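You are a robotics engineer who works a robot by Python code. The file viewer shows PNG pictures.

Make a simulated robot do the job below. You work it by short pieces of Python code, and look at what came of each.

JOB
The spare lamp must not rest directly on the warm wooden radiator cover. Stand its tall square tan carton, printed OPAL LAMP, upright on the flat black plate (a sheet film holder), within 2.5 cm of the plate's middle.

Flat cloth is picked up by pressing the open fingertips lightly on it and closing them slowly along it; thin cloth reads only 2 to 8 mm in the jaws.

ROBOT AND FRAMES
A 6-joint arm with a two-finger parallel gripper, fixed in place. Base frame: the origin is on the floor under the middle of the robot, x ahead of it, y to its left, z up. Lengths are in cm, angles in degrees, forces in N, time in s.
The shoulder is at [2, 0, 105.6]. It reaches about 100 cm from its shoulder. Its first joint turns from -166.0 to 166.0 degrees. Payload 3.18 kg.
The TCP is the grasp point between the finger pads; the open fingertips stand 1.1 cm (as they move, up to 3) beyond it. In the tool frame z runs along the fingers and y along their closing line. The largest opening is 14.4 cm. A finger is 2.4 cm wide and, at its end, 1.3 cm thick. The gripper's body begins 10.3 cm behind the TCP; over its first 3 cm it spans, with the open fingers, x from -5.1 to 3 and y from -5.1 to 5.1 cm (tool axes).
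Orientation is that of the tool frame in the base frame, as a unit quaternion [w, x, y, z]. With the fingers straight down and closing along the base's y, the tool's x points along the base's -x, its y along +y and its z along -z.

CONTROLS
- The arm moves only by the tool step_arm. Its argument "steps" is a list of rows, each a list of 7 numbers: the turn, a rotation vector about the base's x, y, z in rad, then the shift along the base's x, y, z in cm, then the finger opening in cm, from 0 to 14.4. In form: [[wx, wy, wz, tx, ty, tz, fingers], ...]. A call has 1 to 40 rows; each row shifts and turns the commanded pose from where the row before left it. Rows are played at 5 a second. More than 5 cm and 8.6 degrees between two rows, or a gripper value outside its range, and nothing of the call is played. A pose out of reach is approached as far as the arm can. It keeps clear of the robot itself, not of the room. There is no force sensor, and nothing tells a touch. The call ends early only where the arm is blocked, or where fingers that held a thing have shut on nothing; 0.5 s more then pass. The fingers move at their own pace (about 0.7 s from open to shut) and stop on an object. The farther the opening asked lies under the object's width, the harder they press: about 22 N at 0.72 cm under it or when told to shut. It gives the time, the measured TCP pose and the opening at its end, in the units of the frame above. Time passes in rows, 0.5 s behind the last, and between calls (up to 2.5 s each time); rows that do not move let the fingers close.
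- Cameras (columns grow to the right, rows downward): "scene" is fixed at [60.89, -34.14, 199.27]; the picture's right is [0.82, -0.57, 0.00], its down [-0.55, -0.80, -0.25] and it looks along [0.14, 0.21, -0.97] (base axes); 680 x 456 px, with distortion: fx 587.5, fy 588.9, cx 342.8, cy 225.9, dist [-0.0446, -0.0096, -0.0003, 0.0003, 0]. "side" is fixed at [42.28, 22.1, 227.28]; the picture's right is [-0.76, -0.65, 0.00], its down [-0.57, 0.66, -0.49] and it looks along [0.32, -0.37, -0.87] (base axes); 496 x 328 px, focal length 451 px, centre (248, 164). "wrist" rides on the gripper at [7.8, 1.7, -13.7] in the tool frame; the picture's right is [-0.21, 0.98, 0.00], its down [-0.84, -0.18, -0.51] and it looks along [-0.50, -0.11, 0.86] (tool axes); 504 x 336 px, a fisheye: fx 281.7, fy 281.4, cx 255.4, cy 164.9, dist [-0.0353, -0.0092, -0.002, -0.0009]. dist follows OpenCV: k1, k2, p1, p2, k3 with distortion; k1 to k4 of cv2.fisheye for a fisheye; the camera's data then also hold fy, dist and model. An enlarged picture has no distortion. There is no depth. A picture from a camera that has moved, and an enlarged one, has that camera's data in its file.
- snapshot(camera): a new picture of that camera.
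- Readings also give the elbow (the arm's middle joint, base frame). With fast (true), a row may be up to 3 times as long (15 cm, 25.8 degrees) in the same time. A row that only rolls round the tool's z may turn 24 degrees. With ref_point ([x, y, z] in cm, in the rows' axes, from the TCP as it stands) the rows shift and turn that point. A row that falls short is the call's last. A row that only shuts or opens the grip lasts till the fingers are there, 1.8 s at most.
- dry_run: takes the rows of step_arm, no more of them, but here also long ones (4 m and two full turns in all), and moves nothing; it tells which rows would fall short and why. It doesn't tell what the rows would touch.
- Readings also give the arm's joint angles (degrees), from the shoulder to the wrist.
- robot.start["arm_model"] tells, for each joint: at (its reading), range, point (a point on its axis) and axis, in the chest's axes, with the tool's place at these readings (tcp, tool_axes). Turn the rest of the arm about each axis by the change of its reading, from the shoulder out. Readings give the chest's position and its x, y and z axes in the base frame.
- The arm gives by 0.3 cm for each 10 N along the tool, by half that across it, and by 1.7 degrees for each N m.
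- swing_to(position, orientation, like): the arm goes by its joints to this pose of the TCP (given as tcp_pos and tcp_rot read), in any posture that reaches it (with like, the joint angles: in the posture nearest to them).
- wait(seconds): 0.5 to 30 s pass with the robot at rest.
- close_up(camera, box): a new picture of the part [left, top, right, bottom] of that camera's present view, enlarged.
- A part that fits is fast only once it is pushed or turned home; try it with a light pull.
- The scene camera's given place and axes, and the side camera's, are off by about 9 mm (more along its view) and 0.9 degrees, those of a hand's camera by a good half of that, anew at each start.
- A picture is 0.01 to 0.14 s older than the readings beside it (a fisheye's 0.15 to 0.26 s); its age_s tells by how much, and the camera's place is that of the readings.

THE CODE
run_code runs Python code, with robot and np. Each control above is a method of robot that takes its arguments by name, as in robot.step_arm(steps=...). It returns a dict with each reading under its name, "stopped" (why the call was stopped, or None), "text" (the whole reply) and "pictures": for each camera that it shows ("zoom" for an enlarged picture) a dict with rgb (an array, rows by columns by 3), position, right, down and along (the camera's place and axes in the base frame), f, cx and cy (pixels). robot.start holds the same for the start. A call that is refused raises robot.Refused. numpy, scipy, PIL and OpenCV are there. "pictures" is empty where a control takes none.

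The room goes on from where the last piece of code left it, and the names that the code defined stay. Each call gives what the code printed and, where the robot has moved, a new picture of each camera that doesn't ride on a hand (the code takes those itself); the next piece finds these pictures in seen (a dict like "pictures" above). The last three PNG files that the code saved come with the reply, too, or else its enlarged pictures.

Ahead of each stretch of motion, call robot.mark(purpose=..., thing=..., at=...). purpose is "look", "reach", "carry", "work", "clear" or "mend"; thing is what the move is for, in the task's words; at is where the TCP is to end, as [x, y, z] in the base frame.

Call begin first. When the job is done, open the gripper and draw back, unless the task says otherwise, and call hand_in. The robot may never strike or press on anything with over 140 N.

Request:
begin()

```text
The code runs in /workdir/runs/start0.
t: 0.0
tcp_pos: [30.89, -8.04, 95.74]
tcp_rot: [0.0, 0.0, 1.0, 0.0]
finger_gap: 14.34
joint angles: [15.5, 1.3, 0.0, 137.1, 0.0, 41.6, -15.5]
elbow: [6.37, -1.77, 145.09]
chest position: [0.08, 0.03, 105.64]
chest axes: [[1.0, 0.0, 0.0], [0.0, 1.0, 0.0], [0.0, 0.0, 1.0]]
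at 0 s; pictures: scene, side
```

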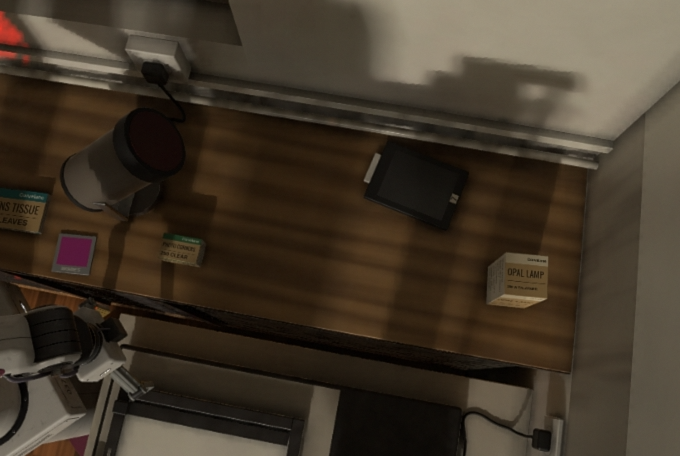

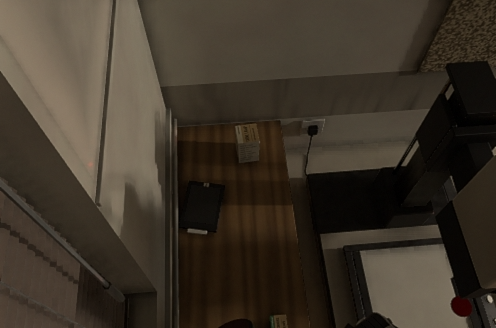

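```python
print(robot.start.keys())
print(robot.start['arm_model'])
for k,v in robot.start['pictures'].items():
    print(k,{a:b for a,b in v.items() if a!='rgb'})
from PIL import Image
def save(p,name,g=1.0):
    a=p['rgb'].astype(float)/255
    Image.fromarray((np.clip(a**g,0,1)*255).astype('uint8')).save(name)
z1=robot.close_up(camera='scene',box=[465,235,575,325])['pictures']['zoom']
z2=robot.close_up(camera='side',box=[210,110,290,175])['pictures']['zoom']
w0=robot.snapshot(camera='wrist')['pictures']['wrist']
for n,p in (('z1',z1),('z2',z2),('w0',w0)):
    save(p,n+'.png',0.7); print(n,p['rgb'].shape,{a:b for a,b in p.items() if a!='rgb'})
```

```text
dict_keys(['stopped', 'text', 't', 'tcp_pos', 'tcp_rot', 'finger_gap', 'joint angles', 'elbow', 'chest position', 'chest axes', 'pictures', 'arm_model'])
{'at': [15.49, 1.27, 0.0, 137.12, -0.01, 41.61, -15.49], 'range': [[-164.0, 164.0], [-84.0, 118.0], [0.0, 0.0], [2.0, 147.0], [-164.0, 164.0], [-115.0, 55.0], [-172.0, 172.0]], 'point': [[2.0, 0.0, -16.84], [2.0, 0.0, 0.0], [2.25, -0.07, 11.8], [6.53, -1.26, 39.25], [16.18, -3.93, 33.74], [30.82, -7.99, 16.63], [30.82, -7.99, 9.63]], 'axis': [[0.0, 0.0, -1.0], [0.2671, 0.9637, 0.0], [0.0, 0.0, 0.0], [0.2671, 0.9637, 0.0], [0.6399, -0.1774, -0.7477], [0.267, 0.9637, -0.0001], [0.0, -0.0001, -1.0]], 'slides': [False, False, False, False, False, False, False], 'tcp': [30.82, -7.99, -9.97], 'tool_axes': [[-1.0, -0.0001, 0.0], [-0.0001, 1.0, -0.0001], [0.0, -0.0001, -1.0]]}
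scene {'position': array([ 60.89, -34.14, 199.27]), 'right': array([ 0.8219, -0.5696,  0.    ]), 'down': array([-0.5515, -0.7958, -0.2502]), 'along': array([ 0.1425,  0.2056, -0.9682]), 'f': 587.5, 'cx': 342.8, 'cy': 225.9, 'fy': 588.9, 'dist': array([-0.0446, -0.0096, -0.0003,  0.0003,  0.    ]), 'model': 'radial', 'age_s': 0.053}
wrist {'position': array([ 22.97,  -6.27, 109.4 ]), 'right': array([0.2085, 0.978 , 0.001 ]), 'down': array([ 0.8421, -0.18  ,  0.5084]), 'along': array([ 0.4974, -0.1052, -0.8612]), 'f': 281.7, 'cx': 255.4, 'cy': 164.9, 'fy': 281.4, 'dist': array([-0.0353, -0.0092, -0.002 , -0.0009]), 'model': 'fisheye', 'age_s': 0.234}
side {'position': array([ 42.28,  22.1 , 227.28]), 'right': array([-0.7605, -0.6494,  0.    ]), 'down': array([-0.567 ,  0.664 , -0.4875]), 'along': array([ 0.3166, -0.3707, -0.8731]), 'f': 450.6, 'cx': 248.0, 'cy': 164.0, 'age_s': 0.048}
z1 (455, 680, 3) {'position': array([ 60.89, -34.14, 199.27]), 'right': array([ 0.8219, -0.5696,  0.    ]), 'down': array([-0.5515, -0.7958, -0.2502]), 'along': array([ 0.1425,  0.2056, -0.9682]), 'f': 2950.9, 'cx': -555.7, 'cy': -45.9, 'age_s': 0.053}
z2 (328, 496, 3) {'position': array([ 42.28,  22.1 , 227.28]), 'right': array([-0.7605, -0.6494,  0.    ]), 'down': array([-0.567 ,  0.664 , -0.4875]), 'along': array([ 0.3166, -0.3707, -0.8731]), 'f': 2273.7, 'cx': 237.9, 'cy': 272.5, 'age_s': 0.048}
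w0 (336, 504, 3) {'position': array([ 22.97,  -6.27, 109.4 ]), 'right': array([0.2085, 0.978 , 0.001 ]), 'down': array([ 0.8421, -0.18  ,  0.5084]), 'along': array([ 0.4974, -0.1052, -0.8612]), 'f': 281.7, 'cx': 255.4, 'cy': 164.9, 'fy': 281.4, 'dist': array([-0.0353, -0.0092, -0.002 , -0.0009]), 'model': 'fisheye', 'age_s': 0.234}
at 0 s; pictures: z1.png, z2.png, w0.png
```

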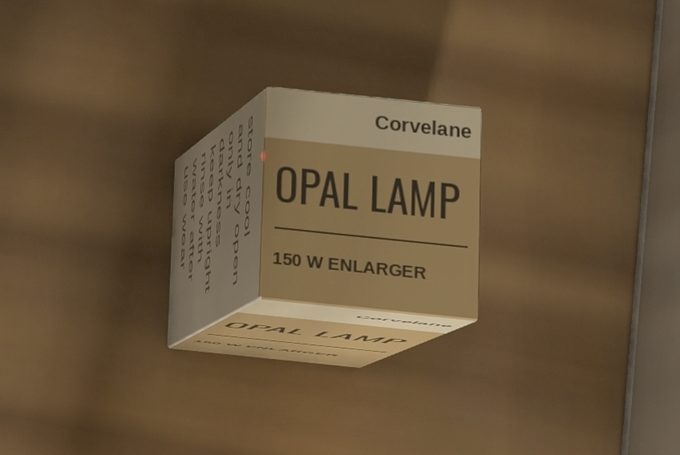

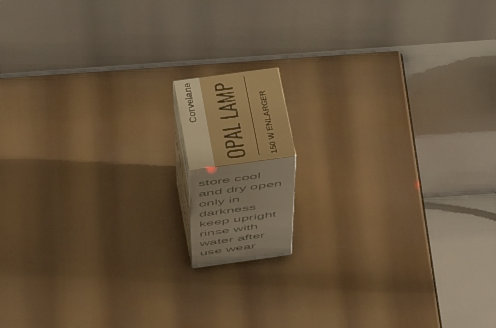

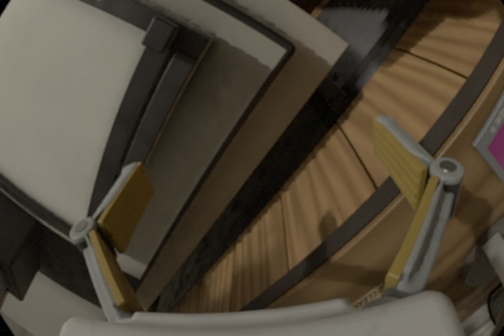

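```python
z3=robot.close_up(camera='scene',box=[345,130,490,235])['pictures']['zoom']
z4=robot.close_up(camera='side',box=[155,172,255,242])['pictures']['zoom']
for n,p in (('z3',z3),('z4',z4)):
    save(p,n+'.png',0.55); print(n,p['rgb'].shape,{a:b for a,b in p.items() if a!='rgb'})
sd=robot.snapshot(camera='side')['pictures']['side']
a=sd['rgb'].astype(float)/255
Image.fromarray((a**0.55*255).astype('uint8')).resize((1240,820),Image.BICUBIC).save('side.png')
```

```text
z3 (455, 680, 3) {'position': array([ 60.89, -34.14, 199.27]), 'right': array([ 0.8219, -0.5696,  0.    ]), 'down': array([-0.5515, -0.7958, -0.2502]), 'along': array([ 0.1425,  0.2056, -0.9682]), 'f': 2545.1, 'cx': 15.1, 'cy': 415.9, 'age_s': 0.053}
z4 (328, 496, 3) {'position': array([ 42.28,  22.1 , 227.28]), 'right': array([-0.7605, -0.6494,  0.    ]), 'down': array([-0.567 ,  0.664 , -0.4875]), 'along': array([ 0.3166, -0.3707, -0.8731]), 'f': 2111.3, 'cx': 449.5, 'cy': -37.5, 'age_s': 0.048}
at 0 s; pictures: z3.png, z4.png, side.png
```

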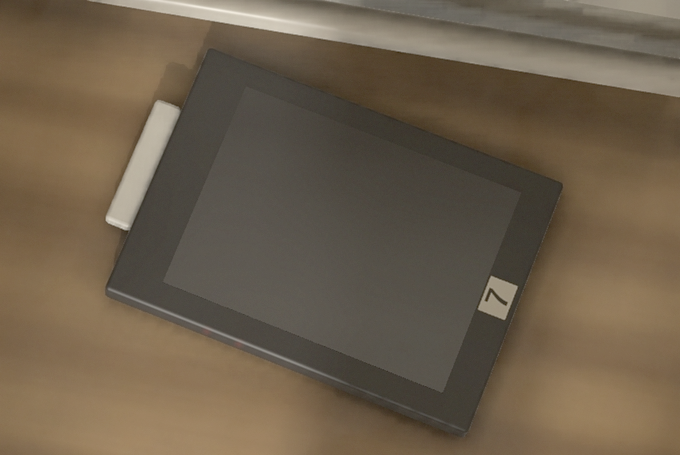

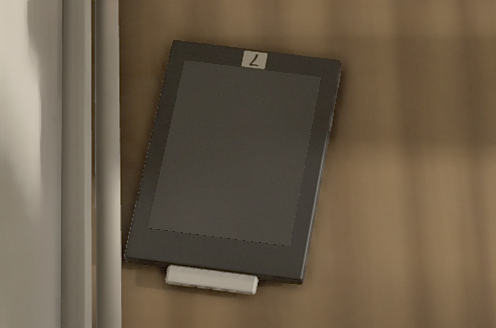

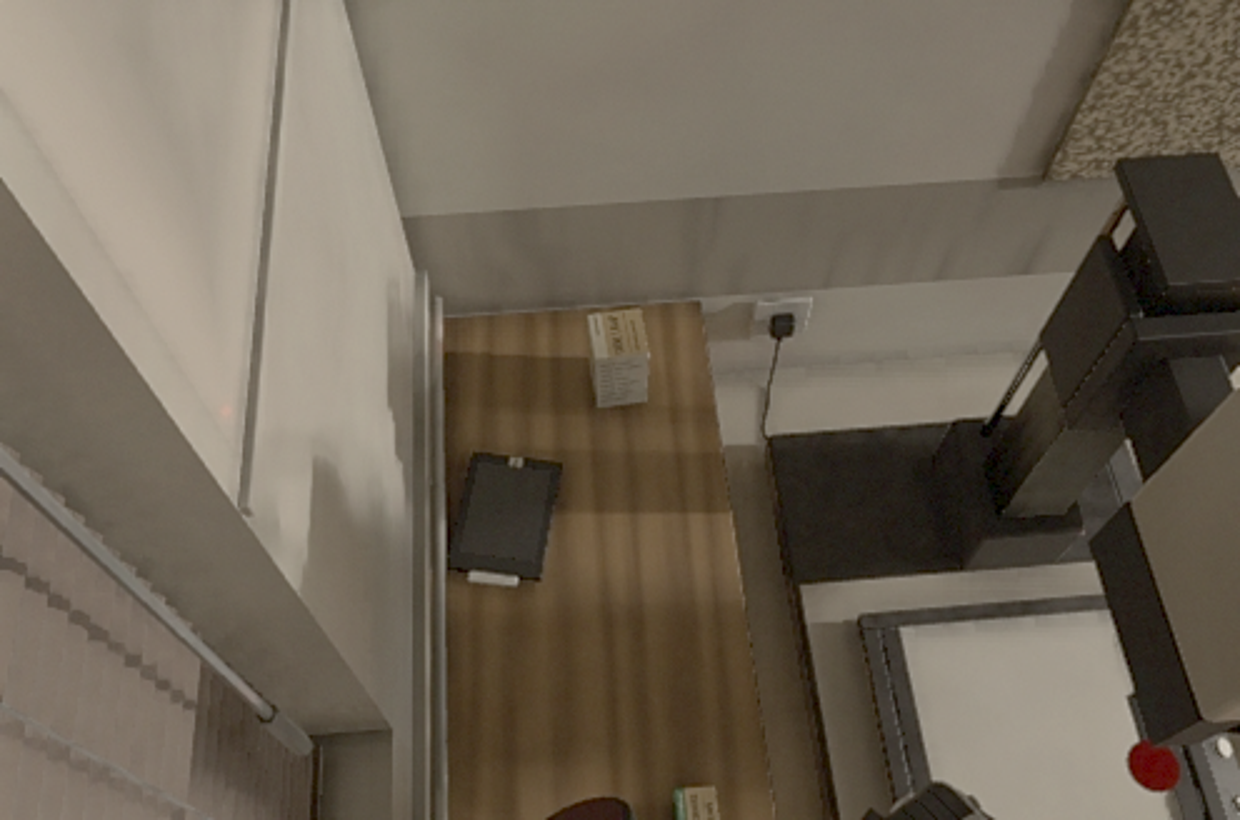

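```python
import cv2
np.set_printoptions(precision=2,suppress=True)
def ray(p,uv):
    u,v=uv
    K=np.array([[p['f'],0,p['cx']],[0,p.get('fy',p['f']),p['cy']],[0,0,1.]])
    if p.get('model')=='fisheye':
        x,y=cv2.fisheye.undistortPoints(np.array([[[u,v]]],float),K,np.array(p['dist']))[0,0]
    elif 'dist' in p:
        x,y=cv2.undistortPoints(np.array([[[u,v]]],float),K,np.array(p['dist']))[0,0]
    else: x,y=(u-p['cx'])/p['f'],(v-p['cy'])/p['f']
    d=x*p['right']+y*p['down']+p['along']
    return np.array(p['position']),d/np.linalg.norm(d)
def tri(*obs):
    A=np.zeros((3,3));b=np.zeros(3);R=[ray(p,uv) for p,uv in obs]
    for o,d in R:
        M=np.eye(3)-np.outer(d,d);A+=M;b+=M@o
    X=np.linalg.solve(A,b)
    return X,[np.linalg.norm(np.cross(X-o,d)) for o,d in R]
def onz(p,uv,z):
    o,d=ray(p,uv);return o+d*(z-o[2])/d[2]
c1=dict(A=(268,87),B=(481,107),C=(478,319),D=(261,298),A2=(175,161),D2=(167,346))
c2=dict(A=(186,170),B=(173,81),C=(279,67),D=(296,155),A2=(192,268),D2=(293,254))
C={}
for k in c1:
    C[k],e=tri((z1,c1[k]),(z2,c2[k]));print(k,C[k],np.array(e))
p3=[(209,48),(563,184),(466,430),(106,290),(247,86),(521,193),(443,392),(164,281)]
p4=[(124,258),(173,40),(342,61),(303,279),(149,229),(184,61),(321,77),(291,245)]
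P=[]
for a,b in zip(p3,p4):
    X,e=tri((z3,a),(z4,b));P.append(X);print(X,np.array(e))
P=np.array(P);print(P[:4].mean(0),P[4:].mean(0))
for a,b in ('AB','BC','CD','DA'):
    d=C[b]-C[a];print(a,b,np.linalg.norm(d),np.degrees(np.arctan2(d[1],d[0])))
sc=robot.start['pictures']['scene']
print('cover corners',tri((sc,(571,372)),(sd,(280,120.5))),tri((sc,(588,169)),(sd,(177,127))))
```

```text
A [ 93.95 -33.13 105.43] [0.19 0.19]
B [ 99.02 -37.58 105.65] [0.27 0.27]
C [ 94.53 -42.82 105.65] [0.28 0.28]
D [ 89.35 -38.38 105.64] [0.23 0.23]
A2 [ 93.86 -33.23  92.81] [0.21 0.21]
D2 [ 89.31 -38.38  93.08] [0.27 0.27]
[92.67 -2.98 94.28] [0.29 0.29]
[101.64 -16.92  94.24] [0.3 0.3]
[ 91.38 -23.36  94.44] [0.32 0.32]
[82.45 -9.59 94.53] [0.26 0.26]
[92.83 -5.49 94.58] [0.37 0.37]
[ 99.87 -16.21  94.28] [0.29 0.29]
[ 91.62 -21.46  94.47] [0.28 0.28]
[ 84.62 -10.76  94.86] [0.3 0.3]
[ 92.04 -13.21  94.37] [ 92.23 -13.48  94.55]
A B 6.74409707381597 -41.222743075589285
B C 6.9013226046447596 -130.53535686450567
C D 6.8221838098334 139.3651517953004
D A 6.973816459951748 48.79103244243727
cover corners (array([ 94.69, -56.86,  91.64]), [np.float64(0.29249259591204324), np.float64(0.292492595912045)]) (array([119.95, -29.37,  94.87]), [np.float64(0.7807839094235275), np.float64(0.780783909423492)])
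at 0 s; pictures: none, as the robot has not moved
```

```python
z5=robot.close_up(camera='scene',box=[0,80,260,290])['pictures']['zoom']
z6=robot.close_up(camera='scene',box=[0,270,280,456])['pictures']['zoom']
z7=robot.close_up(camera='side',box=[190,200,496,328])['pictures']['zoom']
for n,p in (('z5',z5),('z6',z6),('z7',z7)):
    save(p,n+'.png',0.55); print(n,p['rgb'].shape,p['f'],p['cx'],p['cy'])
```

```text
z5 (455, 680, 3) 1252.1 755.2 316.4
z6 (455, 680, 3) 1380.8 827.6 -101.3
z7 (328, 496, 3) 730.4 94.0 62.2
at 0 s; pictures: z5.png, z6.png, z7.png
```

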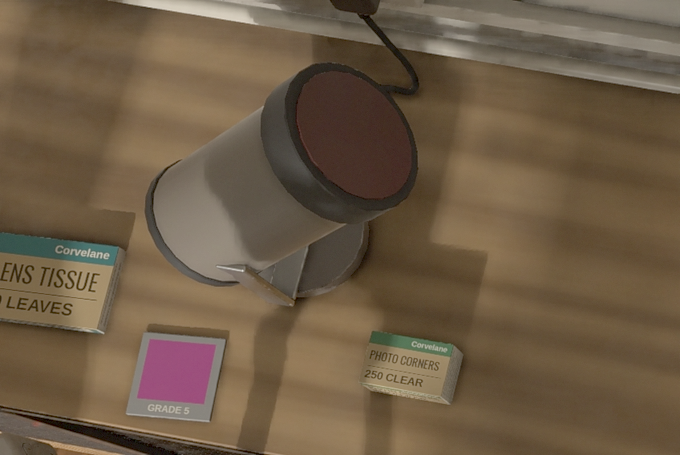

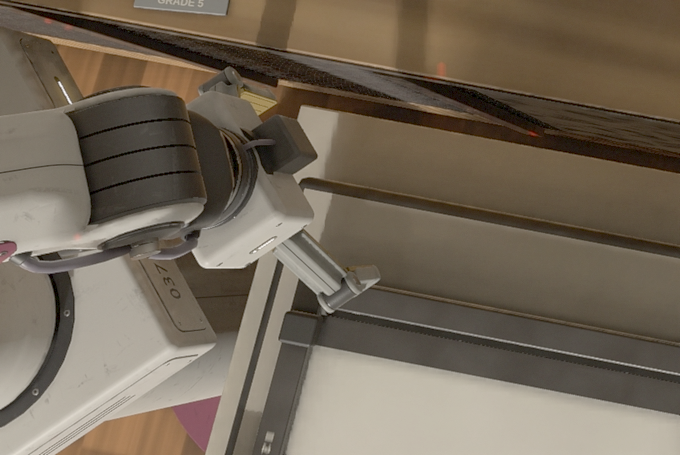

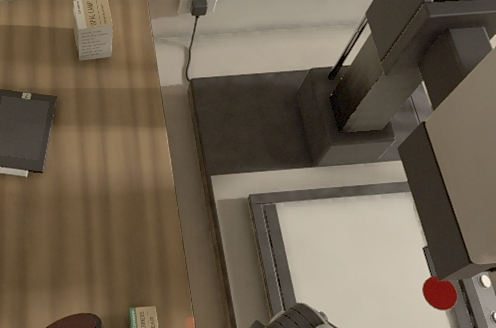

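```python
print('photo corners',tri((z5,(454,344)),(z7,(130,307))), tri((z5,(441,400)),(z7,(156,306))))
print('lamp top',tri((z5,(416,150)),(z7,(72,314))))
print('lamp base',onz(z5,(310,235),93),onz(z5,(368,240),93))
for uv in [(571,372),(0,270),(588,169),(200,104)]: print('cover',onz(sc,uv,93))
print('easel corner',tri((sc,(304,421)),(z7,(248,197))))
print('black base corner',tri((sc,(462,409)),(z7,(189,81))),tri((sc,(340,389)),(z7,(211,176))))
for z in (90,100): print('column',onz(z7,(340,130),z),onz(z7,(392,128),z))
for z in (120,130,140,150): print('red filter',onz(z7,(440,292),z),'head',onz(z7,(398,150),z),onz(z7,(446,280),z))
from scipy.spatial.transform import Rotation as Rot, Slerp
from scipy.optimize import least_squares
am=robot.start['arm_model'];chest=np.array([0,0,105.6])
def fk(q,allpts=False):
    R=np.eye(3);t=np.zeros(3);pts=[]
    for i in range(7):
        p=np.array(am['point'][i]);pts.append(R@p+t+chest)
        ax=np.array(am['axis'][i])
        if np.linalg.norm(ax)<.5: continue
        Ri=Rot.from_rotvec(ax/np.linalg.norm(ax)*np.radians(q[i]-am['at'][i])).as_matrix()
        t=t+R@(p-Ri@p);R=R@Ri
    T=R@np.array(am['tcp'])+t+chest;Rt=R@np.array(am['tool_axes']).T
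    return (T,Rt,np.array(pts)) if allpts else (T,Rt)
idx=[0,1,3,4,5,6]
lo=np.array(am['range'])[idx,0];hi=np.array(am['range'])[idx,1]
def ik(T,Rt,q0):
    def full(x):
        q=np.zeros(7);q[idx]=x;return q
    def f(x):
        a,b=fk(full(x));return np.r_[a-T,30*Rot.from_matrix(b@Rt.T).as_rotvec()]
    s=least_squares(f,np.clip(np.array(q0,float)[idx],lo+1e-3,hi-1e-3),bounds=(lo,hi))
    return full(s.x),np.linalg.norm(s.fun)
def ori(yaw,pitch,up=1):
    y,p=np.radians([yaw,pitch])
    z=np.array([np.cos(y)*np.cos(p),np.sin(y)*np.cos(p),-np.sin(p)])
    yy=up*np.array([np.sin(y),-np.cos(y),0]);return np.c_[np.cross(yy,z),yy,z]
cc=np.array([94.2,-38,101.])
for yaw in (-41,-36,-30):
  for pitch in (0,5,10,15):
    for back in (1,2,2.5,3):
        Rt=ori(yaw,pitch);T=cc-back*np.array([np.cos(np.radians(-41)),np.sin(np.radians(-41)),0])
        q,e=ik(T,Rt,[16,75,0,45,-90,-30,-90])
        print(yaw,pitch,back,q,round(e,2))
```

```text
photo corners (array([53.64, -0.34, 97.8 ]), [np.float64(0.241253649435381), np.float64(0.24125364943538838)]) (array([50.31, -3.53, 97.05]), [np.float64(0.14637398800876902), np.float64(0.14637398800876486)])
lamp top (array([ 59.22,   8.84, 112.37]), [np.float64(1.064749551149764), np.float64(1.0647495511497307)])
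lamp base [48.18 17.2  93.  ] [52.19 13.85 93.  ]
cover [ 94.57 -56.54  93.  ]
cover [19.14 17.87 93.  ]
cover [121.92 -29.25  93.  ]
cover [67.44 25.04 93.  ]
easel corner (array([ 50.11, -36.57,  80.57]), [np.float64(0.038282103708491895), np.float64(0.0382821037084849)])
black base corner (array([ 77.17, -53.08,  75.27]), [np.float64(0.03495908298779031), np.float64(0.03495908298779579)]) (array([ 59.02, -35.68,  79.43]), [np.float64(0.17056193059637764), np.float64(0.1705619305963643)])
column [ 43.45 -56.8   90.  ] [ 35.58 -64.1   90.  ]
column [ 43.37 -51.05 100.  ] [ 36.07 -57.82 100.  ]
red filter [ 19.07 -26.96 120.  ] head [ 34.44 -42.52 120.  ] [ 19.21 -29.06 120.  ]
red filter [ 21.24 -22.39 130.  ] head [ 35.17 -36.49 130.  ] [ 21.36 -24.29 130.  ]
red filter [ 23.4  -17.81 140.  ] head [ 35.9  -30.47 140.  ] [ 23.51 -19.52 140.  ]
red filter [ 25.56 -13.24 150.  ] head [ 36.63 -24.45 150.  ] [ 25.66 -14.75 150.  ]
-41 0 1 [  15.74   87.97    0.     12.05 -110.54   26.55  -67.24] 0.78
-41 0 2 [  15.23   90.25    0.      7.26 -105.15   26.76  -73.13] 0.0
-41 0 2.5 [ 15.01  92.7    0.     2.   -99.54  26.53 -79.37] 0.22
-41 0 3 [ 14.74  92.74   0.     2.   -99.47  27.1  -79.42] 0.63
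-41 5 1 [ 15.77  86.22   0.    12.05 -96.17  24.78 -80.89] 0.77
-41 5 2 [  15.27   83.72    0.     17.47 -101.6    26.2   -74.71] 0.0
-41 5 2.5 [  15.1    79.85    0.     25.89 -110.11   27.61  -65.13] 0.0
-41 5 3 [  14.92   77.57    0.     30.86 -114.59   28.78  -59.99] 0.0
-41 10 1 [ 15.91  84.51   0.    12.05 -80.82  24.4  -95.55] 0.98
-41 10 2 [ 15.4   84.44   0.    12.05 -80.44  25.47 -95.84] 0.14
-41 10 2.5 [ 15.2   79.67   0.    22.35 -91.99  25.4  -82.99] 0.0
-41 10 3 [ 15.03  76.87   0.    28.43 -98.73  25.87 -75.48] 0.0
-41 15 1 [  16.14   82.88    0.     12.05  -66.32   25.4  -109.35] 1.42
-41 15 2 [  15.65   82.75    0.     12.05  -66.13   26.49 -109.45] 0.59
-41 15 2.5 [  15.41   82.68    0.     12.05  -66.04   27.05 -109.5 ] 0.18
-41 15 3 [ 15.2   78.21   0.    21.67 -75.88  25.69 -98.46] 0.0
-36 0 1 [  17.24   89.67    0.      8.5  -112.73   20.4   -65.92] 0.0
-36 0 2 [  16.8    92.74    0.      2.   -103.3    20.1   -75.89] 0.64
-36 0 2.5 [  16.55   92.78    0.      2.   -103.19   20.61  -75.98] 1.07
-36 0 3 [  16.3    92.82    0.      2.   -103.08   21.13  -76.07] 1.51
-36 5 1 [ 17.27  88.14   0.     7.89 -92.25  18.67 -85.93] 0.0
-36 5 2 [ 16.83  90.86   0.     2.   -82.96  19.6  -95.71] 0.65
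-36 5 2.5 [ 16.58  90.85   0.     2.   -82.98  20.1  -95.67] 1.09
-36 5 3 [  23.4    72.34    0.     40.81   -3.87  -16.66 -172.  ] 7.7
-36 10 1 [ 17.38  84.44   0.    12.05 -78.09  18.65 -99.22] 0.19
-36 10 2 [  17.03   77.04    0.     28.07 -103.2    19.2   -72.63] 0.0
-36 10 2.5 [  16.87   74.96    0.     32.58 -109.6    20.04  -65.79] 0.0
-36 10 3 [  16.7    73.26    0.     36.28 -114.35   20.93  -60.67] 0.0
-36 15 1 [  17.57   82.77    0.     12.05  -59.65   20.36 -117.16] 0.67
-36 15 2 [  17.15   78.73    0.     20.55  -70.9    19.28 -105.1 ] 0.0
-36 15 2.5 [ 17.    75.54   0.    27.44 -81.51  18.54 -93.86] 0.0
-36 15 3 [ 16.83  73.39   0.    32.1  -88.95  18.49 -85.96] 0.0
-30 0 1 [  23.01   92.24    0.      2.     -7.64   -3.3  -172.  ] 4.18
-30 0 2 [  23.37   78.44    0.     31.99   -6.05  -19.53 -172.  ] 5.0
-30 0 2.5 [  23.35   75.93    0.     37.49   -5.71  -22.5  -172.  ] 5.12
-30 0 3 [  23.3    74.19    0.     41.32   -5.45  -24.59 -172.  ] 5.22
-30 5 1 [  19.32   90.86    0.      2.    -78.24   11.01 -101.02] 0.46
-30 5 2 [  23.13   76.45    0.     32.18   -6.14  -12.56 -172.  ] 4.64
-30 5 2.5 [  23.12   74.05    0.     37.44   -5.84  -15.45 -172.  ] 4.76
-30 5 3 [  23.08   72.33    0.     41.22   -5.6   -17.52 -172.  ] 4.87
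-30 10 1 [  19.42   78.3     0.     25.32 -108.18   10.97  -69.65] 0.0
-30 10 2 [  19.13   73.99    0.     34.68 -128.03   13.64  -49.26] 0.0
-30 10 2.5 [  18.98   72.41    0.     38.13 -133.18   14.96  -43.89] 0.0
-30 10 3 [  18.83   71.01    0.     41.19 -136.95   16.23  -39.93] 0.0
-30 15 1 [  19.49   82.66    0.     12.05  -44.41   14.56 -133.79] 0.04
-30 15 2 [ 19.2   74.38   0.    29.95 -84.99  10.47 -92.27] 0.0
-30 15 2.5 [ 19.05  72.44   0.    34.15 -97.05  10.65 -79.96] 0.0
-30 15 3 [  18.9    70.81    0.     37.67 -106.48   11.18  -70.32] 0.0
at 0 s; pictures: none, as the robot has not moved
```

```python
def proj(p,X):
    X=np.atleast_2d(X)-p['position'];c=np.c_[X@p['right'],X@p['down'],X@p['along']]
    K=np.array([[p['f'],0,p['cx']],[0,p.get('fy',p['f']),p['cy']],[0,0,1.]])
    if p.get('model')=='fisheye':
        return cv2.fisheye.projectPoints(c.reshape(-1,1,3),np.zeros(3),np.zeros(3),K,np.array(p['dist']))[0].reshape(-1,2)
    return cv2.projectPoints(c,np.zeros(3),np.zeros(3),K,np.array(p.get('dist',np.zeros(5))))[0].reshape(-1,2)
z8=robot.close_up(camera='scene',box=[40,290,190,410])['pictures']['zoom']
im=((z8['rgb']/255.)**0.55*255).astype('uint8').copy()
T0=np.array(robot.start['tcp_pos'])
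for s in (-1,1):
  for dx in (-1.2,1.2):
    for dy in (7.17,8.47):
        uv=proj(z8,T0+[dx,s*dy,-1.1])[0];print(s,dx,dy,uv);cv2.circle(im,tuple(int(round(a)) for a in uv),2,(255,0,0),-1)
Image.fromarray(im).save('z8.png')
w1=robot.close_up(camera='wrist',box=[0,0,504,336])['pictures']['zoom'];save(w1,'w1.png',.6)
print(robot.start['text'])
```

```text
-1 -1.2 7.17 [408.89 373.73]
-1 -1.2 8.47 [422.83 397.75]
-1 1.2 7.17 [453.99 343.18]
-1 1.2 8.47 [468.   367.04]
1 -1.2 7.17 [259.92 116.97]
1 -1.2 8.47 [246.83  94.42]
1 1.2 7.17 [304.23  88.14]
1 1.2 8.47 [291.08  65.73]
t: 0.0
tcp_pos: [30.89, -8.04, 95.74]
tcp_rot: [0.0, 0.0, 1.0, 0.0]
finger_gap: 14.34
joint angles: [15.5, 1.3, 0.0, 137.1, 0.0, 41.6, -15.5]
elbow: [6.37, -1.77, 145.09]
chest position: [0.08, 0.03, 105.64]
chest axes: [[1.0, 0.0, 0.0], [0.0, 1.0, 0.0], [0.0, 0.0, 1.0]]
at 0 s; pictures: z8.png, w1.png
```

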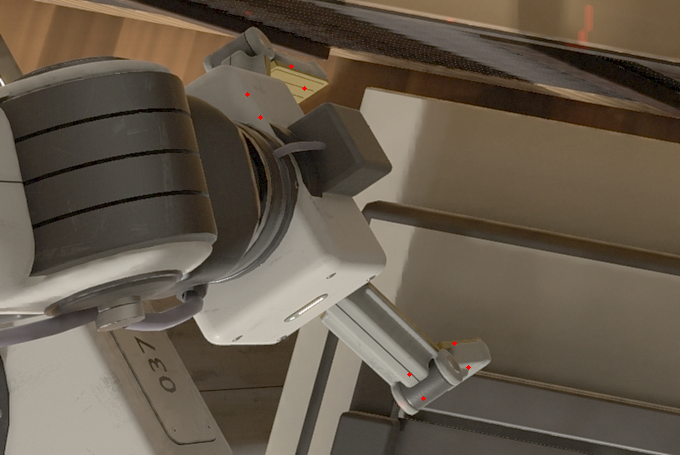

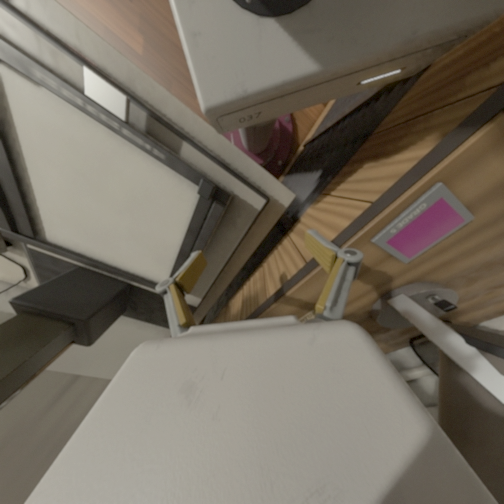

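```python
def quat2R(q): return Rot.from_quat([q[1],q[2],q[3],q[0]]).as_matrix()
def rows_from(poses,start,grip):
    rows=[];T,R=start
    for i,(Ti,Ri) in enumerate(poses):
        g=grip[i] if hasattr(grip,'__len__') else grip
        rows.append([*Rot.from_matrix(Ri@R.T).as_rotvec(),*(Ti-T),g]);T,R=Ti,Ri
    return [[float(a) for a in r] for r in rows]
def bez(Ps,s):
    Ps=[np.array(p,float) for p in Ps]
    while len(Ps)>1: Ps=[a*(1-s)+b*s for a,b in zip(Ps[:-1],Ps[1:])]
    return Ps[0]
def ease(n):
    t=(np.arange(n)+.5)/n;v=np.minimum(1,np.minimum(t,1-t)/.25);v=np.sin(v*np.pi/2);return np.cumsum(v)/v.sum()
ad=np.array([np.cos(np.radians(-41)),np.sin(np.radians(-41)),0])
cc=np.array([93.2,-37.5,0])
Tp=cc-10.5*ad+[0,0,104.5];Rp=ori(-41,17)
qp,e=ik(Tp,Rp,[12,62,0,55,45,-40,-38]);print(Tp,qp,e)
q0=np.array(am['at']);q=q0.copy();poses=[]
for s in ease(21):
    T=bez([T0,T0+[14,-3,14],Tp-14*ad+[0,0,4],Tp],s)
    q[5]=q0[5]+(qp[5]-q0[5])*s
    q[4]=qp[4]*s**2.2
    q[6]=q0[6]+(qp[6]-q0[6])*s**3
    def f(x):
        qq=q.copy();qq[[0,1,3]]=x;return fk(qq)[0]-T
    q[[0,1,3]]=least_squares(f,q[[0,1,3]]).x
    T_,R_,pts=fk(q,True);poses.append((T,R_))
    print(T,q.round(0),'Lf',(T+R_@[0,9,0]).round(0),'cam',(T+R_@[11,1.7,-15]).round(0))
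rows=rows_from(poses,(T0,quat2R(robot.start['tcp_rot'])),14.4)
a=np.array(rows);print(np.degrees(np.linalg.norm(a[:,:3],axis=1)).max(),np.linalg.norm(a[:,3:6],axis=1).max())
print(robot.dry_run(steps=rows)['text'])
```

```text
[ 85.28 -30.61 104.5 ] [ 12.26  54.61   0.    64.42  71.79 -28.95 119.71] 2.3008738500959312e-11
[31.26 -8.12 96.1 ] [ 16.   0.   0. 137.   0.  41. -15.] Lf [31.  1. 96.] cam [ 20.  -6. 111.]
[32.37 -8.37 97.11] [ 15.  -1.   0. 137.   0.  39. -15.] Lf [32.  1. 97.] cam [ 20.  -6. 111.]
[34.21 -8.82 98.58] [ 15.  -3.   0. 137.   0.  36. -15.] Lf [34.  0. 98.] cam [ 21.  -6. 111.]
[ 36.75  -9.48 100.26] [ 16.  -4.   0. 135.   1.  33. -15.] Lf [ 37.  -0. 100.] cam [ 22.  -7. 112.]
[ 39.8  -10.33 101.9 ] [ 16.  -4.   0. 134.   2.  29. -15.] Lf [ 40.  -1. 101.] cam [ 24.  -7. 112.]
[ 43.13 -11.33 103.33] [ 16.  -3.   0. 131.   3.  25. -14.] Lf [ 44.  -2. 103.] cam [ 27.  -7. 112.]
[ 46.61 -12.43 104.5 ] [ 17.  -0.   0. 128.   5.  21. -12.] Lf [ 48.  -4. 104.] cam [ 30.  -8. 112.]
[ 50.19 -13.64 105.44] [ 17.   3.   0. 125.   7.  17.  -9.] Lf [ 52.  -5. 105.] cam [ 33.  -8. 111.]
[ 53.85 -14.93 106.16] [ 17.   6.   0. 122.  10.  12.  -6.] Lf [ 57.  -6. 107.] cam [ 37.  -8. 111.]
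[ 57.53 -16.3  106.68] [ 17.  10.   0. 118.  14.   8.  -1.] Lf [ 61.  -8. 108.] cam [ 41.  -8. 110.]
[ 61.2  -17.73 107.01] [ 17.  14.   0. 114.  18.   4.   5.] Lf [ 66. -10. 110.] cam [ 46.  -7. 110.]
[ 64.81 -19.23 107.16] [ 17.  19.   0. 110.  22.   0.  12.] Lf [ 70. -13. 111.] cam [ 51.  -7. 110.]
[ 68.33 -20.77 107.16] [ 17.  23.   0. 105.  27.  -4.  21.] Lf [ 74. -16. 113.] cam [ 56.  -7. 111.]
[ 71.71 -22.35 107.01] [ 16.  28.   0. 100.  33.  -8.  32.] Lf [ 77. -20. 114.] cam [ 62.  -7. 112.]
[ 74.91 -23.95 106.72] [ 16.  33.   0.  95.  39. -12.  44.] Lf [ 79. -24. 115.] cam [ 67.  -8. 113.]
[ 77.88 -25.57 106.32] [ 15.  38.   0.  89.  46. -16.  59.] Lf [ 81. -29. 114.] cam [ 72. -10. 116.]
[ 80.54 -27.16 105.83] [ 14.  43.   0.  82.  54. -20.  75.] Lf [ 81. -33. 113.] cam [ 75. -14. 118.]
[ 82.65 -28.57 105.33] [ 13.  47.   0.  76.  61. -24.  92.] Lf [ 80. -35. 110.] cam [ 77. -18. 120.]
[ 84.14 -29.67 104.9 ] [ 13.  51.   0.  70.  67. -27. 106.] Lf [ 80. -37. 108.] cam [ 77. -22. 120.]
[ 85.   -30.37 104.6 ] [ 12.  54.   0.  66.  70. -28. 116.] Lf [ 79. -37. 105.] cam [ 76. -24. 120.]
[ 85.28 -30.61 104.5 ] [ 12.  55.   0.  64.  72. -29. 120.] Lf [ 79. -37. 105.] cam [ 76. -25. 119.]
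23.976628298685483 3.96244115750992
every row is in reach
at 0 s; pictures: scene, side
```

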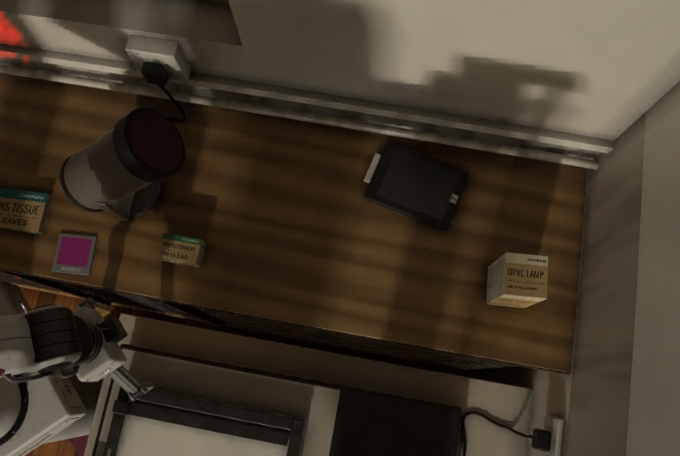

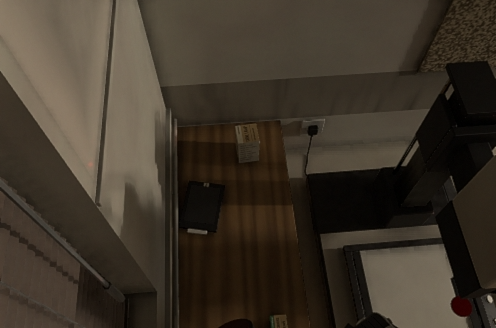

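```python
Rp=ori(-41,17,-1)
qp,e=ik(Tp,Rp,[12,55,0,64,70,-29,-60]);print(Tp,qp,e)
q=q0.copy();poses=[]
for s in ease(21):
    T=bez([T0,T0+[14,-3,14],Tp-14*ad+[0,0,4],Tp],s)
    q[5]=q0[5]+(qp[5]-q0[5])*s
    q[4]=qp[4]*s**1.3
    def f(x):
        qq=q.copy();qq[[0,1,3,6]]=x;a,b=fk(qq)
        return np.r_[a-T,30*(b[2,1]-0.12*4*s*(1-s)**2*-1)+0.05*(1-s)**4*(x[3]+qq[4]-q0[6])]
    q[[0,1,3,6]]=least_squares(f,q[[0,1,3,6]]).x
    T_,R_,pts=fk(q,True);poses.append((T,R_))
    print(T,q.round(0),'Lf',(T+R_@[0,9,0]).round(0),'cam',(T+R_@[11,1.7,-15]).round(0))
rows=rows_from(poses,(T0,quat2R(robot.start['tcp_rot'])),14.4)
a=np.array(rows);print(np.degrees(a[:,:3]),np.linalg.norm(a[:,3:6],axis=1).max())
d=robot.dry_run(steps=rows);print(d)
```

```text
[ 85.28 -30.61 104.5 ] [ 12.26  54.61   0.    64.42  71.78 -28.95 -60.28] 1.8363652003485846e-14
[31.26 -8.12 96.1 ] [ 16.   0.   0. 137.   0.  41. -15.] Lf [31.  1. 96.] cam [ 20.  -6. 111.]
[32.37 -8.37 97.11] [ 16.  -1.   0. 137.   1.  39. -17.] Lf [32.  1. 97.] cam [ 20.  -6. 111.]
[34.21 -8.82 98.58] [ 16.  -3.   0. 137.   2.  36. -19.] Lf [34.  0. 98.] cam [ 21.  -7. 111.]
[ 36.75  -9.48 100.26] [ 17.  -4.   0. 136.   5.  33. -22.] Lf [ 37.  -0. 100.] cam [ 22.  -7. 112.]
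[ 39.8  -10.33 101.9 ] [ 18.  -4.   0. 134.   8.  29. -25.] Lf [ 40.  -1. 101.] cam [ 24.  -8. 112.]
[ 43.13 -11.33 103.33] [ 18.  -3.   0. 131.  11.  25. -28.] Lf [ 43.  -2. 103.] cam [ 27.  -9. 112.]
[ 46.61 -12.43 104.5 ] [ 19.  -0.   0. 129.  15.  21. -30.] Lf [ 47.  -3. 104.] cam [ 29. -10. 111.]
[ 50.19 -13.64 105.44] [ 19.   3.   0. 126.  19.  17. -32.] Lf [ 51.  -5. 105.] cam [ 33. -10. 111.]
[ 53.85 -14.93 106.16] [ 18.   6.   0. 122.  23.  12. -34.] Lf [ 55.  -6. 106.] cam [ 36. -11. 110.]
[ 57.53 -16.3  106.68] [ 18.  10.   0. 118.  27.   8. -36.] Lf [ 59.  -7. 106.] cam [ 40. -12. 110.]
[ 61.2  -17.73 107.01] [ 18.  14.   0. 114.  31.   4. -38.] Lf [ 63.  -9. 106.] cam [ 43. -12. 109.]
[ 64.81 -19.23 107.16] [ 17.  19.   0. 110.  36.   0. -40.] Lf [ 67. -11. 107.] cam [ 47. -13. 108.]
[ 68.33 -20.77 107.16] [ 16.  23.   0. 105.  41.  -4. -42.] Lf [ 71. -12. 107.] cam [ 51. -13. 107.]
[ 71.71 -22.35 107.01] [ 16.  28.   0. 100.  45.  -8. -44.] Lf [ 75. -14. 107.] cam [ 55. -14. 106.]
[ 74.91 -23.95 106.72] [ 15.  33.   0.  94.  50. -12. -46.] Lf [ 79. -16. 107.] cam [ 59. -15. 104.]
[ 77.88 -25.57 106.32] [ 14.  38.   0.  88.  55. -16. -49.] Lf [ 82. -18. 106.] cam [ 63. -15. 103.]
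[ 80.54 -27.16 105.83] [ 14.  43.   0.  81.  60. -20. -52.] Lf [ 85. -20. 106.] cam [ 66. -16. 101.]
[ 82.65 -28.57 105.33] [ 13.  47.   0.  75.  65. -24. -55.] Lf [ 88. -21. 105.] cam [ 69. -17. 100.]
[ 84.14 -29.67 104.9 ] [ 13.  51.   0.  69.  69. -27. -58.] Lf [ 90. -23. 105.] cam [ 71. -17.  99.]
[ 85.   -30.37 104.6 ] [ 12.  54.   0.  66.  71. -28. -60.] Lf [ 91. -24. 105.] cam [ 73. -18.  99.]
[ 85.28 -30.61 104.5 ] [ 12.  55.   0.  64.  72. -29. -60.] Lf [ 91. -24. 104.] cam [ 73. -18.  98.]
[[-0.3  -1.48 -0.69]
 [-0.58 -3.55  0.72]
 [-0.76 -5.13  0.82]
 [-0.79 -5.82  0.35]
 [-0.69 -5.76 -0.22]
 [-0.53 -5.23 -0.73]
 [-0.39 -4.73 -1.18]
 [-0.29 -4.36 -1.58]
 [-0.24 -4.09 -1.94]
 [-0.23 -3.88 -2.27]
 [-0.26 -3.72 -2.57]
 [-0.34 -3.57 -2.84]
 [-0.45 -3.44 -3.09]
 [-0.6  -3.3  -3.3 ]
 [-0.78 -3.14 -3.5 ]
 [-0.98 -2.96 -3.67]
 [-1.15 -2.66 -3.73]
 [-1.17 -2.14 -3.42]
 [-1.02 -1.51 -2.75]
 [-0.69 -0.88 -1.77]
 [-0.24 -0.28 -0.61]] 3.96244115750992
{'stopped': None, 'text': 'every row is in reach', 'every row is in reach': '', 'pictures': {}}
at 0 s; pictures: scene, side
```

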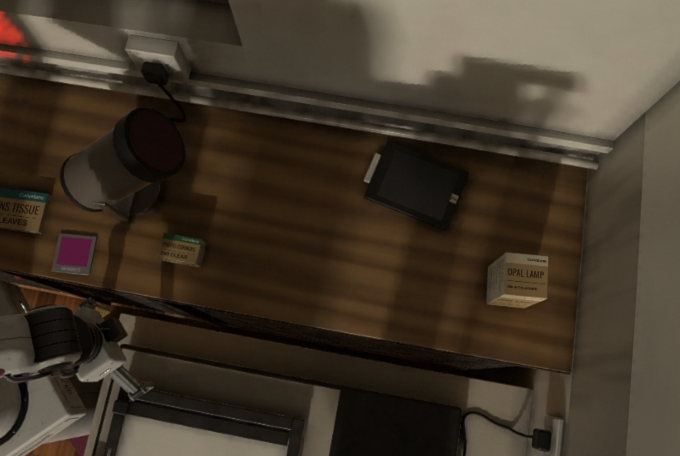

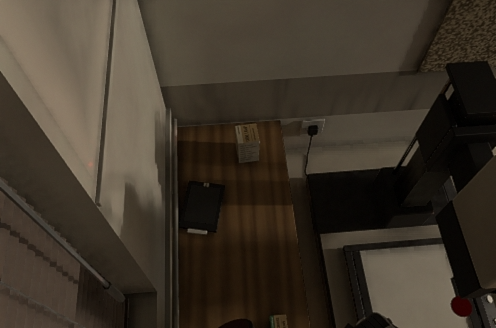

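```python
robot.mark(purpose='reach',thing='OPAL LAMP carton',at=[float(a) for a in Tp])
r=robot.step_arm(steps=rows);print(r['text'])
w2=robot.snapshot(camera='wrist')['pictures']['wrist']
a=w2['rgb'].astype(float)/255
Image.fromarray((a**0.6*255).astype('uint8')).resize((1008,672),Image.BICUBIC).save('w2.png')
z9=robot.close_up(camera='scene',box=[370,205,570,339])['pictures']['zoom'];save(z9,'z9.png',.6)
z10=robot.close_up(camera='side',box=[185,115,325,208])['pictures']['zoom'];save(z10,'z10.png',.6)
```

```text
t: 4.8
tcp_pos: [85.25, -30.43, 104.41]
tcp_rot: [0.555, 0.283, 0.754, -0.207]
finger_gap: 14.34
joint angles: [12.1, 54.6, 0.0, 64.4, 72.4, -29.0, -60.8]
elbow: [35.32, -7.12, 125.48]
joints allow a turn about the tool's z of: [230.0, -110.0]
chest position: [0.08, 0.03, 105.64]
chest axes: [[1.0, 0.0, 0.0], [0.0, 1.0, 0.0], [0.0, 0.0, 1.0]]
at 5 s; pictures: scene, side, w2.png, z9.png, z10.png
```

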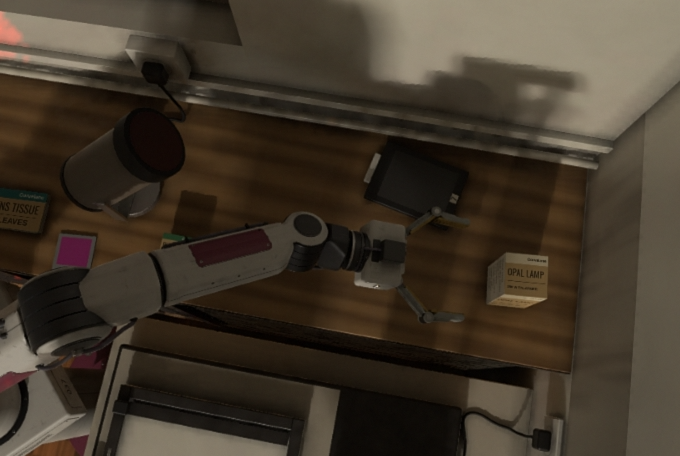

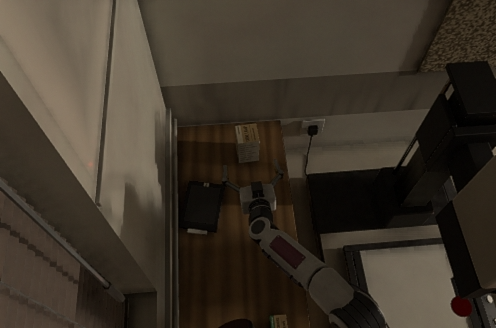

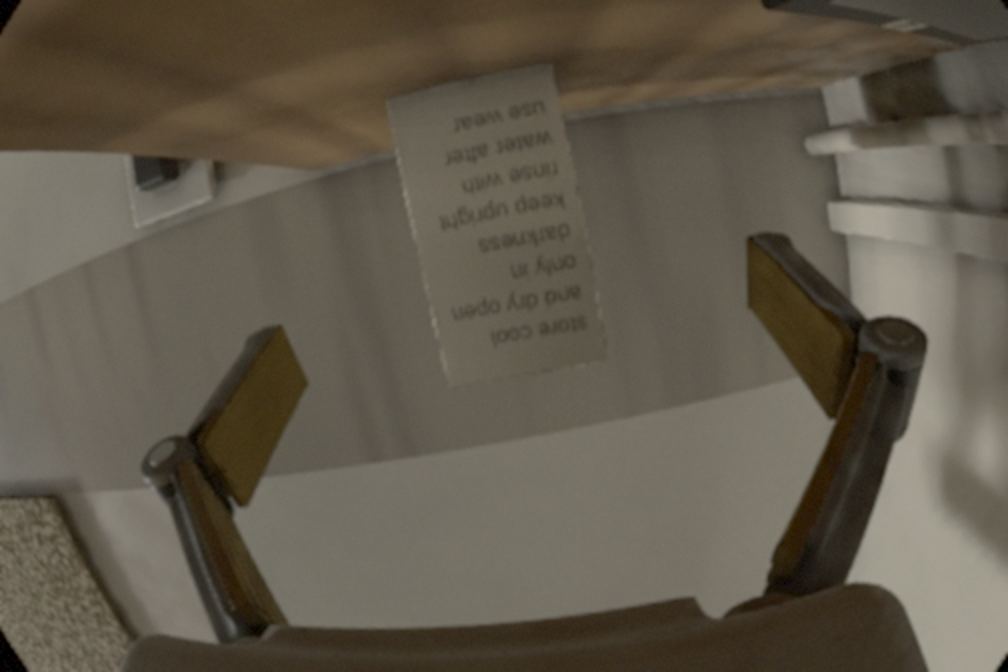

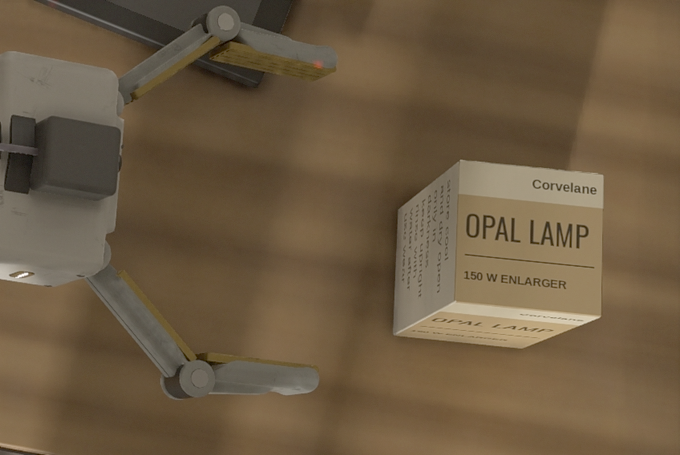

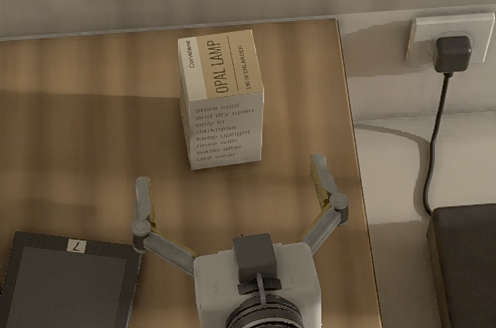

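```python
T1=np.array(r['tcp_pos']);R1=quat2R(r['tcp_rot']);R0=quat2R(robot.start['tcp_rot'])
h=lambda u,v:((u-.5)/2,(v-.5)/2)
def adj(p,x,Rt=None):
    t,w=x[:3],x[3:]
    if Rt is not None: t,w=Rt@t,Rt@w
    Rm=Rot.from_rotvec(np.radians(w)).as_matrix();q=dict(p)
    q['position']=p['position']+t
    for k in('right','down','along'): q[k]=Rm@p[k]
    return q
def unpack(x):
    cs,cd,cw=x[0:6],x[6:12],x[12:18]
    cx,cy,cz,yaw,w,H=x[18:24];px,py,pz,pyaw,L,W=x[24:30];tx,tz,hx,hy,hz=x[30:35]
    pts={}
    a=np.array([np.cos(np.radians(yaw)),np.sin(np.radians(yaw)),0]);b=np.array([-a[1],a[0],0])
    for k,(i,j) in dict(A=(-1,1),B=(1,1),C=(1,-1),D=(-1,-1)).items():
        pts[k+'2']=np.array([cx,cy,cz])+w/2*(i*a+j*b);pts[k]=pts[k+'2']+[0,0,H]
    a=np.array([np.cos(np.radians(pyaw)),np.sin(np.radians(pyaw)),0]);b=np.array([-a[1],a[0],0])
    for k,(i,j) in enumerate([(-1,1),(1,1),(1,-1),(-1,-1)]): pts['P%d'%k]=np.array([px,py,pz])+L/2*i*a+W/2*j*b
    for n,(T,R) in dict(s=(T0,R0),p=(T1,R1)).items():
        for sx,cx_ in ((1,'+'),(-1,'-')):
            for sy,cy_ in ((1,'+'),(-1,'-')):
                pts[n+'t'+cx_+cy_]=T+R@[sx*tx,sy*7.17,tz];pts[n+'h'+cx_+cy_]=T+R@[sx*hx,sy*hy,hz]
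    return cs,cd,cw,pts
obs=[('s',z1,k,v,2) for k,v in c1.items()]+[('s',z1,'C2',(360,367),2)]+[('d',z2,k,v,1.5) for k,v in c2.items()]
obs+=[('s',z3,'P%d'%i,p3[i],2.5) for i in range(4)]+[('d',z4,'P%d'%i,p4[i],2) for i in range(4)]
obs+=[('w',w2,k,h(*v),1.5) for k,v in {'A2':(552,64),'D2':(387,101),'A':(606,359),'D':(449,386),'pt++':(748,237),'pt-+':(748,303),'pt+-':(281,325),'pt--':(308,382),'ph++':(897,334),'ph+-':(161,453)}.items()]
obs+=[('s',z9,k,v,2.5) for k,v in {'ph-+':(224,21),'ph--':(199,378),'pt-+':(336,68),'pt--':(318,366)}.items()]
obs+=[('d',z10,k,v,2) for k,v in {'ph-+':(140,228),'ph--':(341,204),'pt-+':(149,178),'pt--':(313,155)}.items()]
obs+=[('s',z8,k,v,3.5) for k,v in {'sh-+':(259,41),'sh--':(454,367),'st-+':(328,84),'st--':(479,338)}.items()]
def res(x):
    cs,cd,cw,pts=unpack(x);out=[]
    for c,p,k,uv,sg in obs:
        pp=adj(p,cs) if c=='s' else adj(p,cd) if c=='d' else adj(p,cw,R1)
        out+=list((proj(pp,pts[k])[0]-uv)/sg)
    return np.r_[out,x[:12]/.7,x[12:18]/.4,(x[30]-1.15)/.1,(x[31]-1.1)/.1]
x0=np.r_[np.zeros(18),93.2,-37.5,93,-41,6.85,12.6,91,-13,94.4,-57,16.5,12.1,1.2,1.1,1.4,8.5,-4]
S=least_squares(res,x0);x=S.x;sdv=np.sqrt(np.diag(np.linalg.inv(S.jac.T@S.jac)))
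print(S.cost,np.abs(S.fun).max());print(x[:18]);print('carton',x[18:24],sdv[18:24]);print('plate',x[24:30],sdv[24:30]);print(x[30:])
w3=robot.close_up(camera='wrist',box=[340,0,504,70])['pictures']['zoom'];save(w3,'w3.png',.55)
print(w3['rgb'].shape)
```

```text
14.03590771612293 2.087155601908802
[-0.86 -0.1   0.25  0.23  0.08 -0.07 -0.06 -0.44 -0.36 -0.08 -0.09 -0.29
 -0.02 -0.06  0.25  0.2   0.11 -0.17]
carton [ 92.71 -37.64  95.61 -40.73   6.73  12.27] [0.1  0.1  0.12 0.29 0.04 0.1 ]
plate [ 90.64 -13.34  97.01 -57.41  16.13  11.82] [0.14 0.09 0.29 0.27 0.1  0.1 ]
[ 1.15  1.04  1.19  8.66 -5.04]
(504, 504, 3)
at 5 s; pictures: w3.png
```

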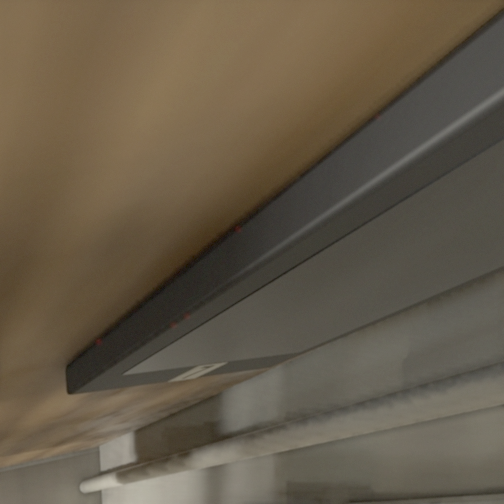

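```python
obs.append(('w',w3,'P2',(68,393),3))
S=least_squares(res,x);x=S.x;sdv=np.sqrt(np.diag(np.linalg.inv(S.jac.T@S.jac)))
print(S.cost);print('carton',x[18:24],sdv[18:24]);print('plate',x[24:30],sdv[24:30])
cs,cd,cw,pts=unpack(x);wa=adj(w3,cw,R1)
n=np.cross(pts['P3']-pts['P2'],[0,0,1])
for uv in [(66,366),(68,393),(300,176),(335,215),(480,28),(500,92)]:
    o,d=ray(wa,uv);print(uv,o+d*((pts['P2']-o)@n)/(d@n))
cc=np.array([x[18],x[19],0]);yawc=x[21]
ad=np.array([np.cos(np.radians(yawc)),np.sin(np.radians(yawc)),0])
for back in (0.5,1,1.3,1.6,2):
    Tg=cc-back*ad+[0,0,104.6];Rg=ori(yawc,17,-1)
    print(back,Tg,ik(Tg,Rg,qp))
```

```text
14.947880352969877
carton [ 92.7  -37.63  95.6  -40.71   6.74  12.27] [0.1  0.1  0.11 0.29 0.04 0.1 ]
plate [ 90.72 -13.3   96.69 -57.4   16.17  11.85] [0.12 0.08 0.14 0.27 0.1  0.09]
(66, 366) [ 90.06 -23.27  95.63]
(68, 393) [ 90.06 -23.25  96.66]
(300, 176) [ 86.66 -17.94  95.65]
(335, 215) [ 86.38 -17.51  96.75]
(480, 28) [ 85.75 -16.53  95.63]
(500, 92) [ 85.62 -16.32  96.6 ]
0.5 [ 92.32 -37.3  104.6 ] (array([  16.4 ,   79.34,    0.  ,   12.05,  124.31,  -27.89, -120.36]), np.float64(0.8218884492321455))
1 [ 91.94 -36.98 104.6 ] (array([  16.17,   79.24,    0.  ,   12.05,  124.35,  -28.46, -120.37]), np.float64(0.4120267866423052))
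1.3 [ 91.72 -36.78 104.6 ] (array([  16.03,   79.18,    0.  ,   12.05,  124.37,  -28.81, -120.37]), np.float64(0.16707685821145293))
1.6 [ 91.49 -36.58 104.6 ] (array([  15.9 ,   76.57,    0.  ,   17.61,  119.64,  -27.49, -114.99]), np.float64(1.3028974054588828e-10))
2 [ 91.19 -36.32 104.6 ] (array([  15.76,   73.25,    0.  ,   24.74,  112.73,  -25.92, -107.23]), np.float64(2.0509851593306932e-13))
at 5 s; pictures: none, as the robot has not moved
```

```python
Tg=cc-2.2*ad+[0,0,104.5];Rg=ori(yawc,17,-1)
sl=Slerp([0,1],Rot.from_matrix([R1,Rg]));ss=ease(8)
poses=[(T1+(Tg-T1)*s,sl(min(s,1)).as_matrix()) for s in ss]+[(Tg,Rg)]*4
grip=list(np.linspace(13.8,9.0,8))+[8.0,7.1,6.1,6.1]
rows=rows_from(poses,(T1,R1),grip)
d=robot.dry_run(steps=rows)['text'];print(d)
if d.startswith('every'):
    robot.mark(purpose='reach',thing='OPAL LAMP carton',at=[float(a) for a in Tg])
    r2=robot.step_arm(steps=rows);print(r2['text'])
    w4=robot.snapshot(camera='wrist')['pictures']['wrist']
    Image.fromarray(((w4['rgb']/255.)**0.6*255).astype('uint8')).resize((1008,672),Image.BICUBIC).save('w4.png')
    z11=robot.close_up(camera='scene',box=[425,230,575,330])['pictures']['zoom'];save(z11,'z11.png',.6)
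    z12=robot.close_up(camera='side',box=[195,115,305,188])['pictures']['zoom'];save(z12,'z12.png',.6)
```

```text
every row is in reach
t: 8.2
tcp_pos: [91.03, -36.42, 104.4]
tcp_rot: [0.56, 0.28, 0.752, -0.208]
finger_gap: 6.03
joint angles: [15.8, 72.4, 0.0, 27.2, 109.0, -25.3, -103.2]
elbow: [39.08, -10.15, 113.95]
joints allow a turn about the tool's z of: [270.0, -70.0]
chest position: [0.08, 0.03, 105.64]
chest axes: [[1.0, 0.0, 0.0], [0.0, 1.0, 0.0], [0.0, 0.0, 1.0]]
at 8 s; pictures: scene, side, w4.png, z11.png, z12.png
```

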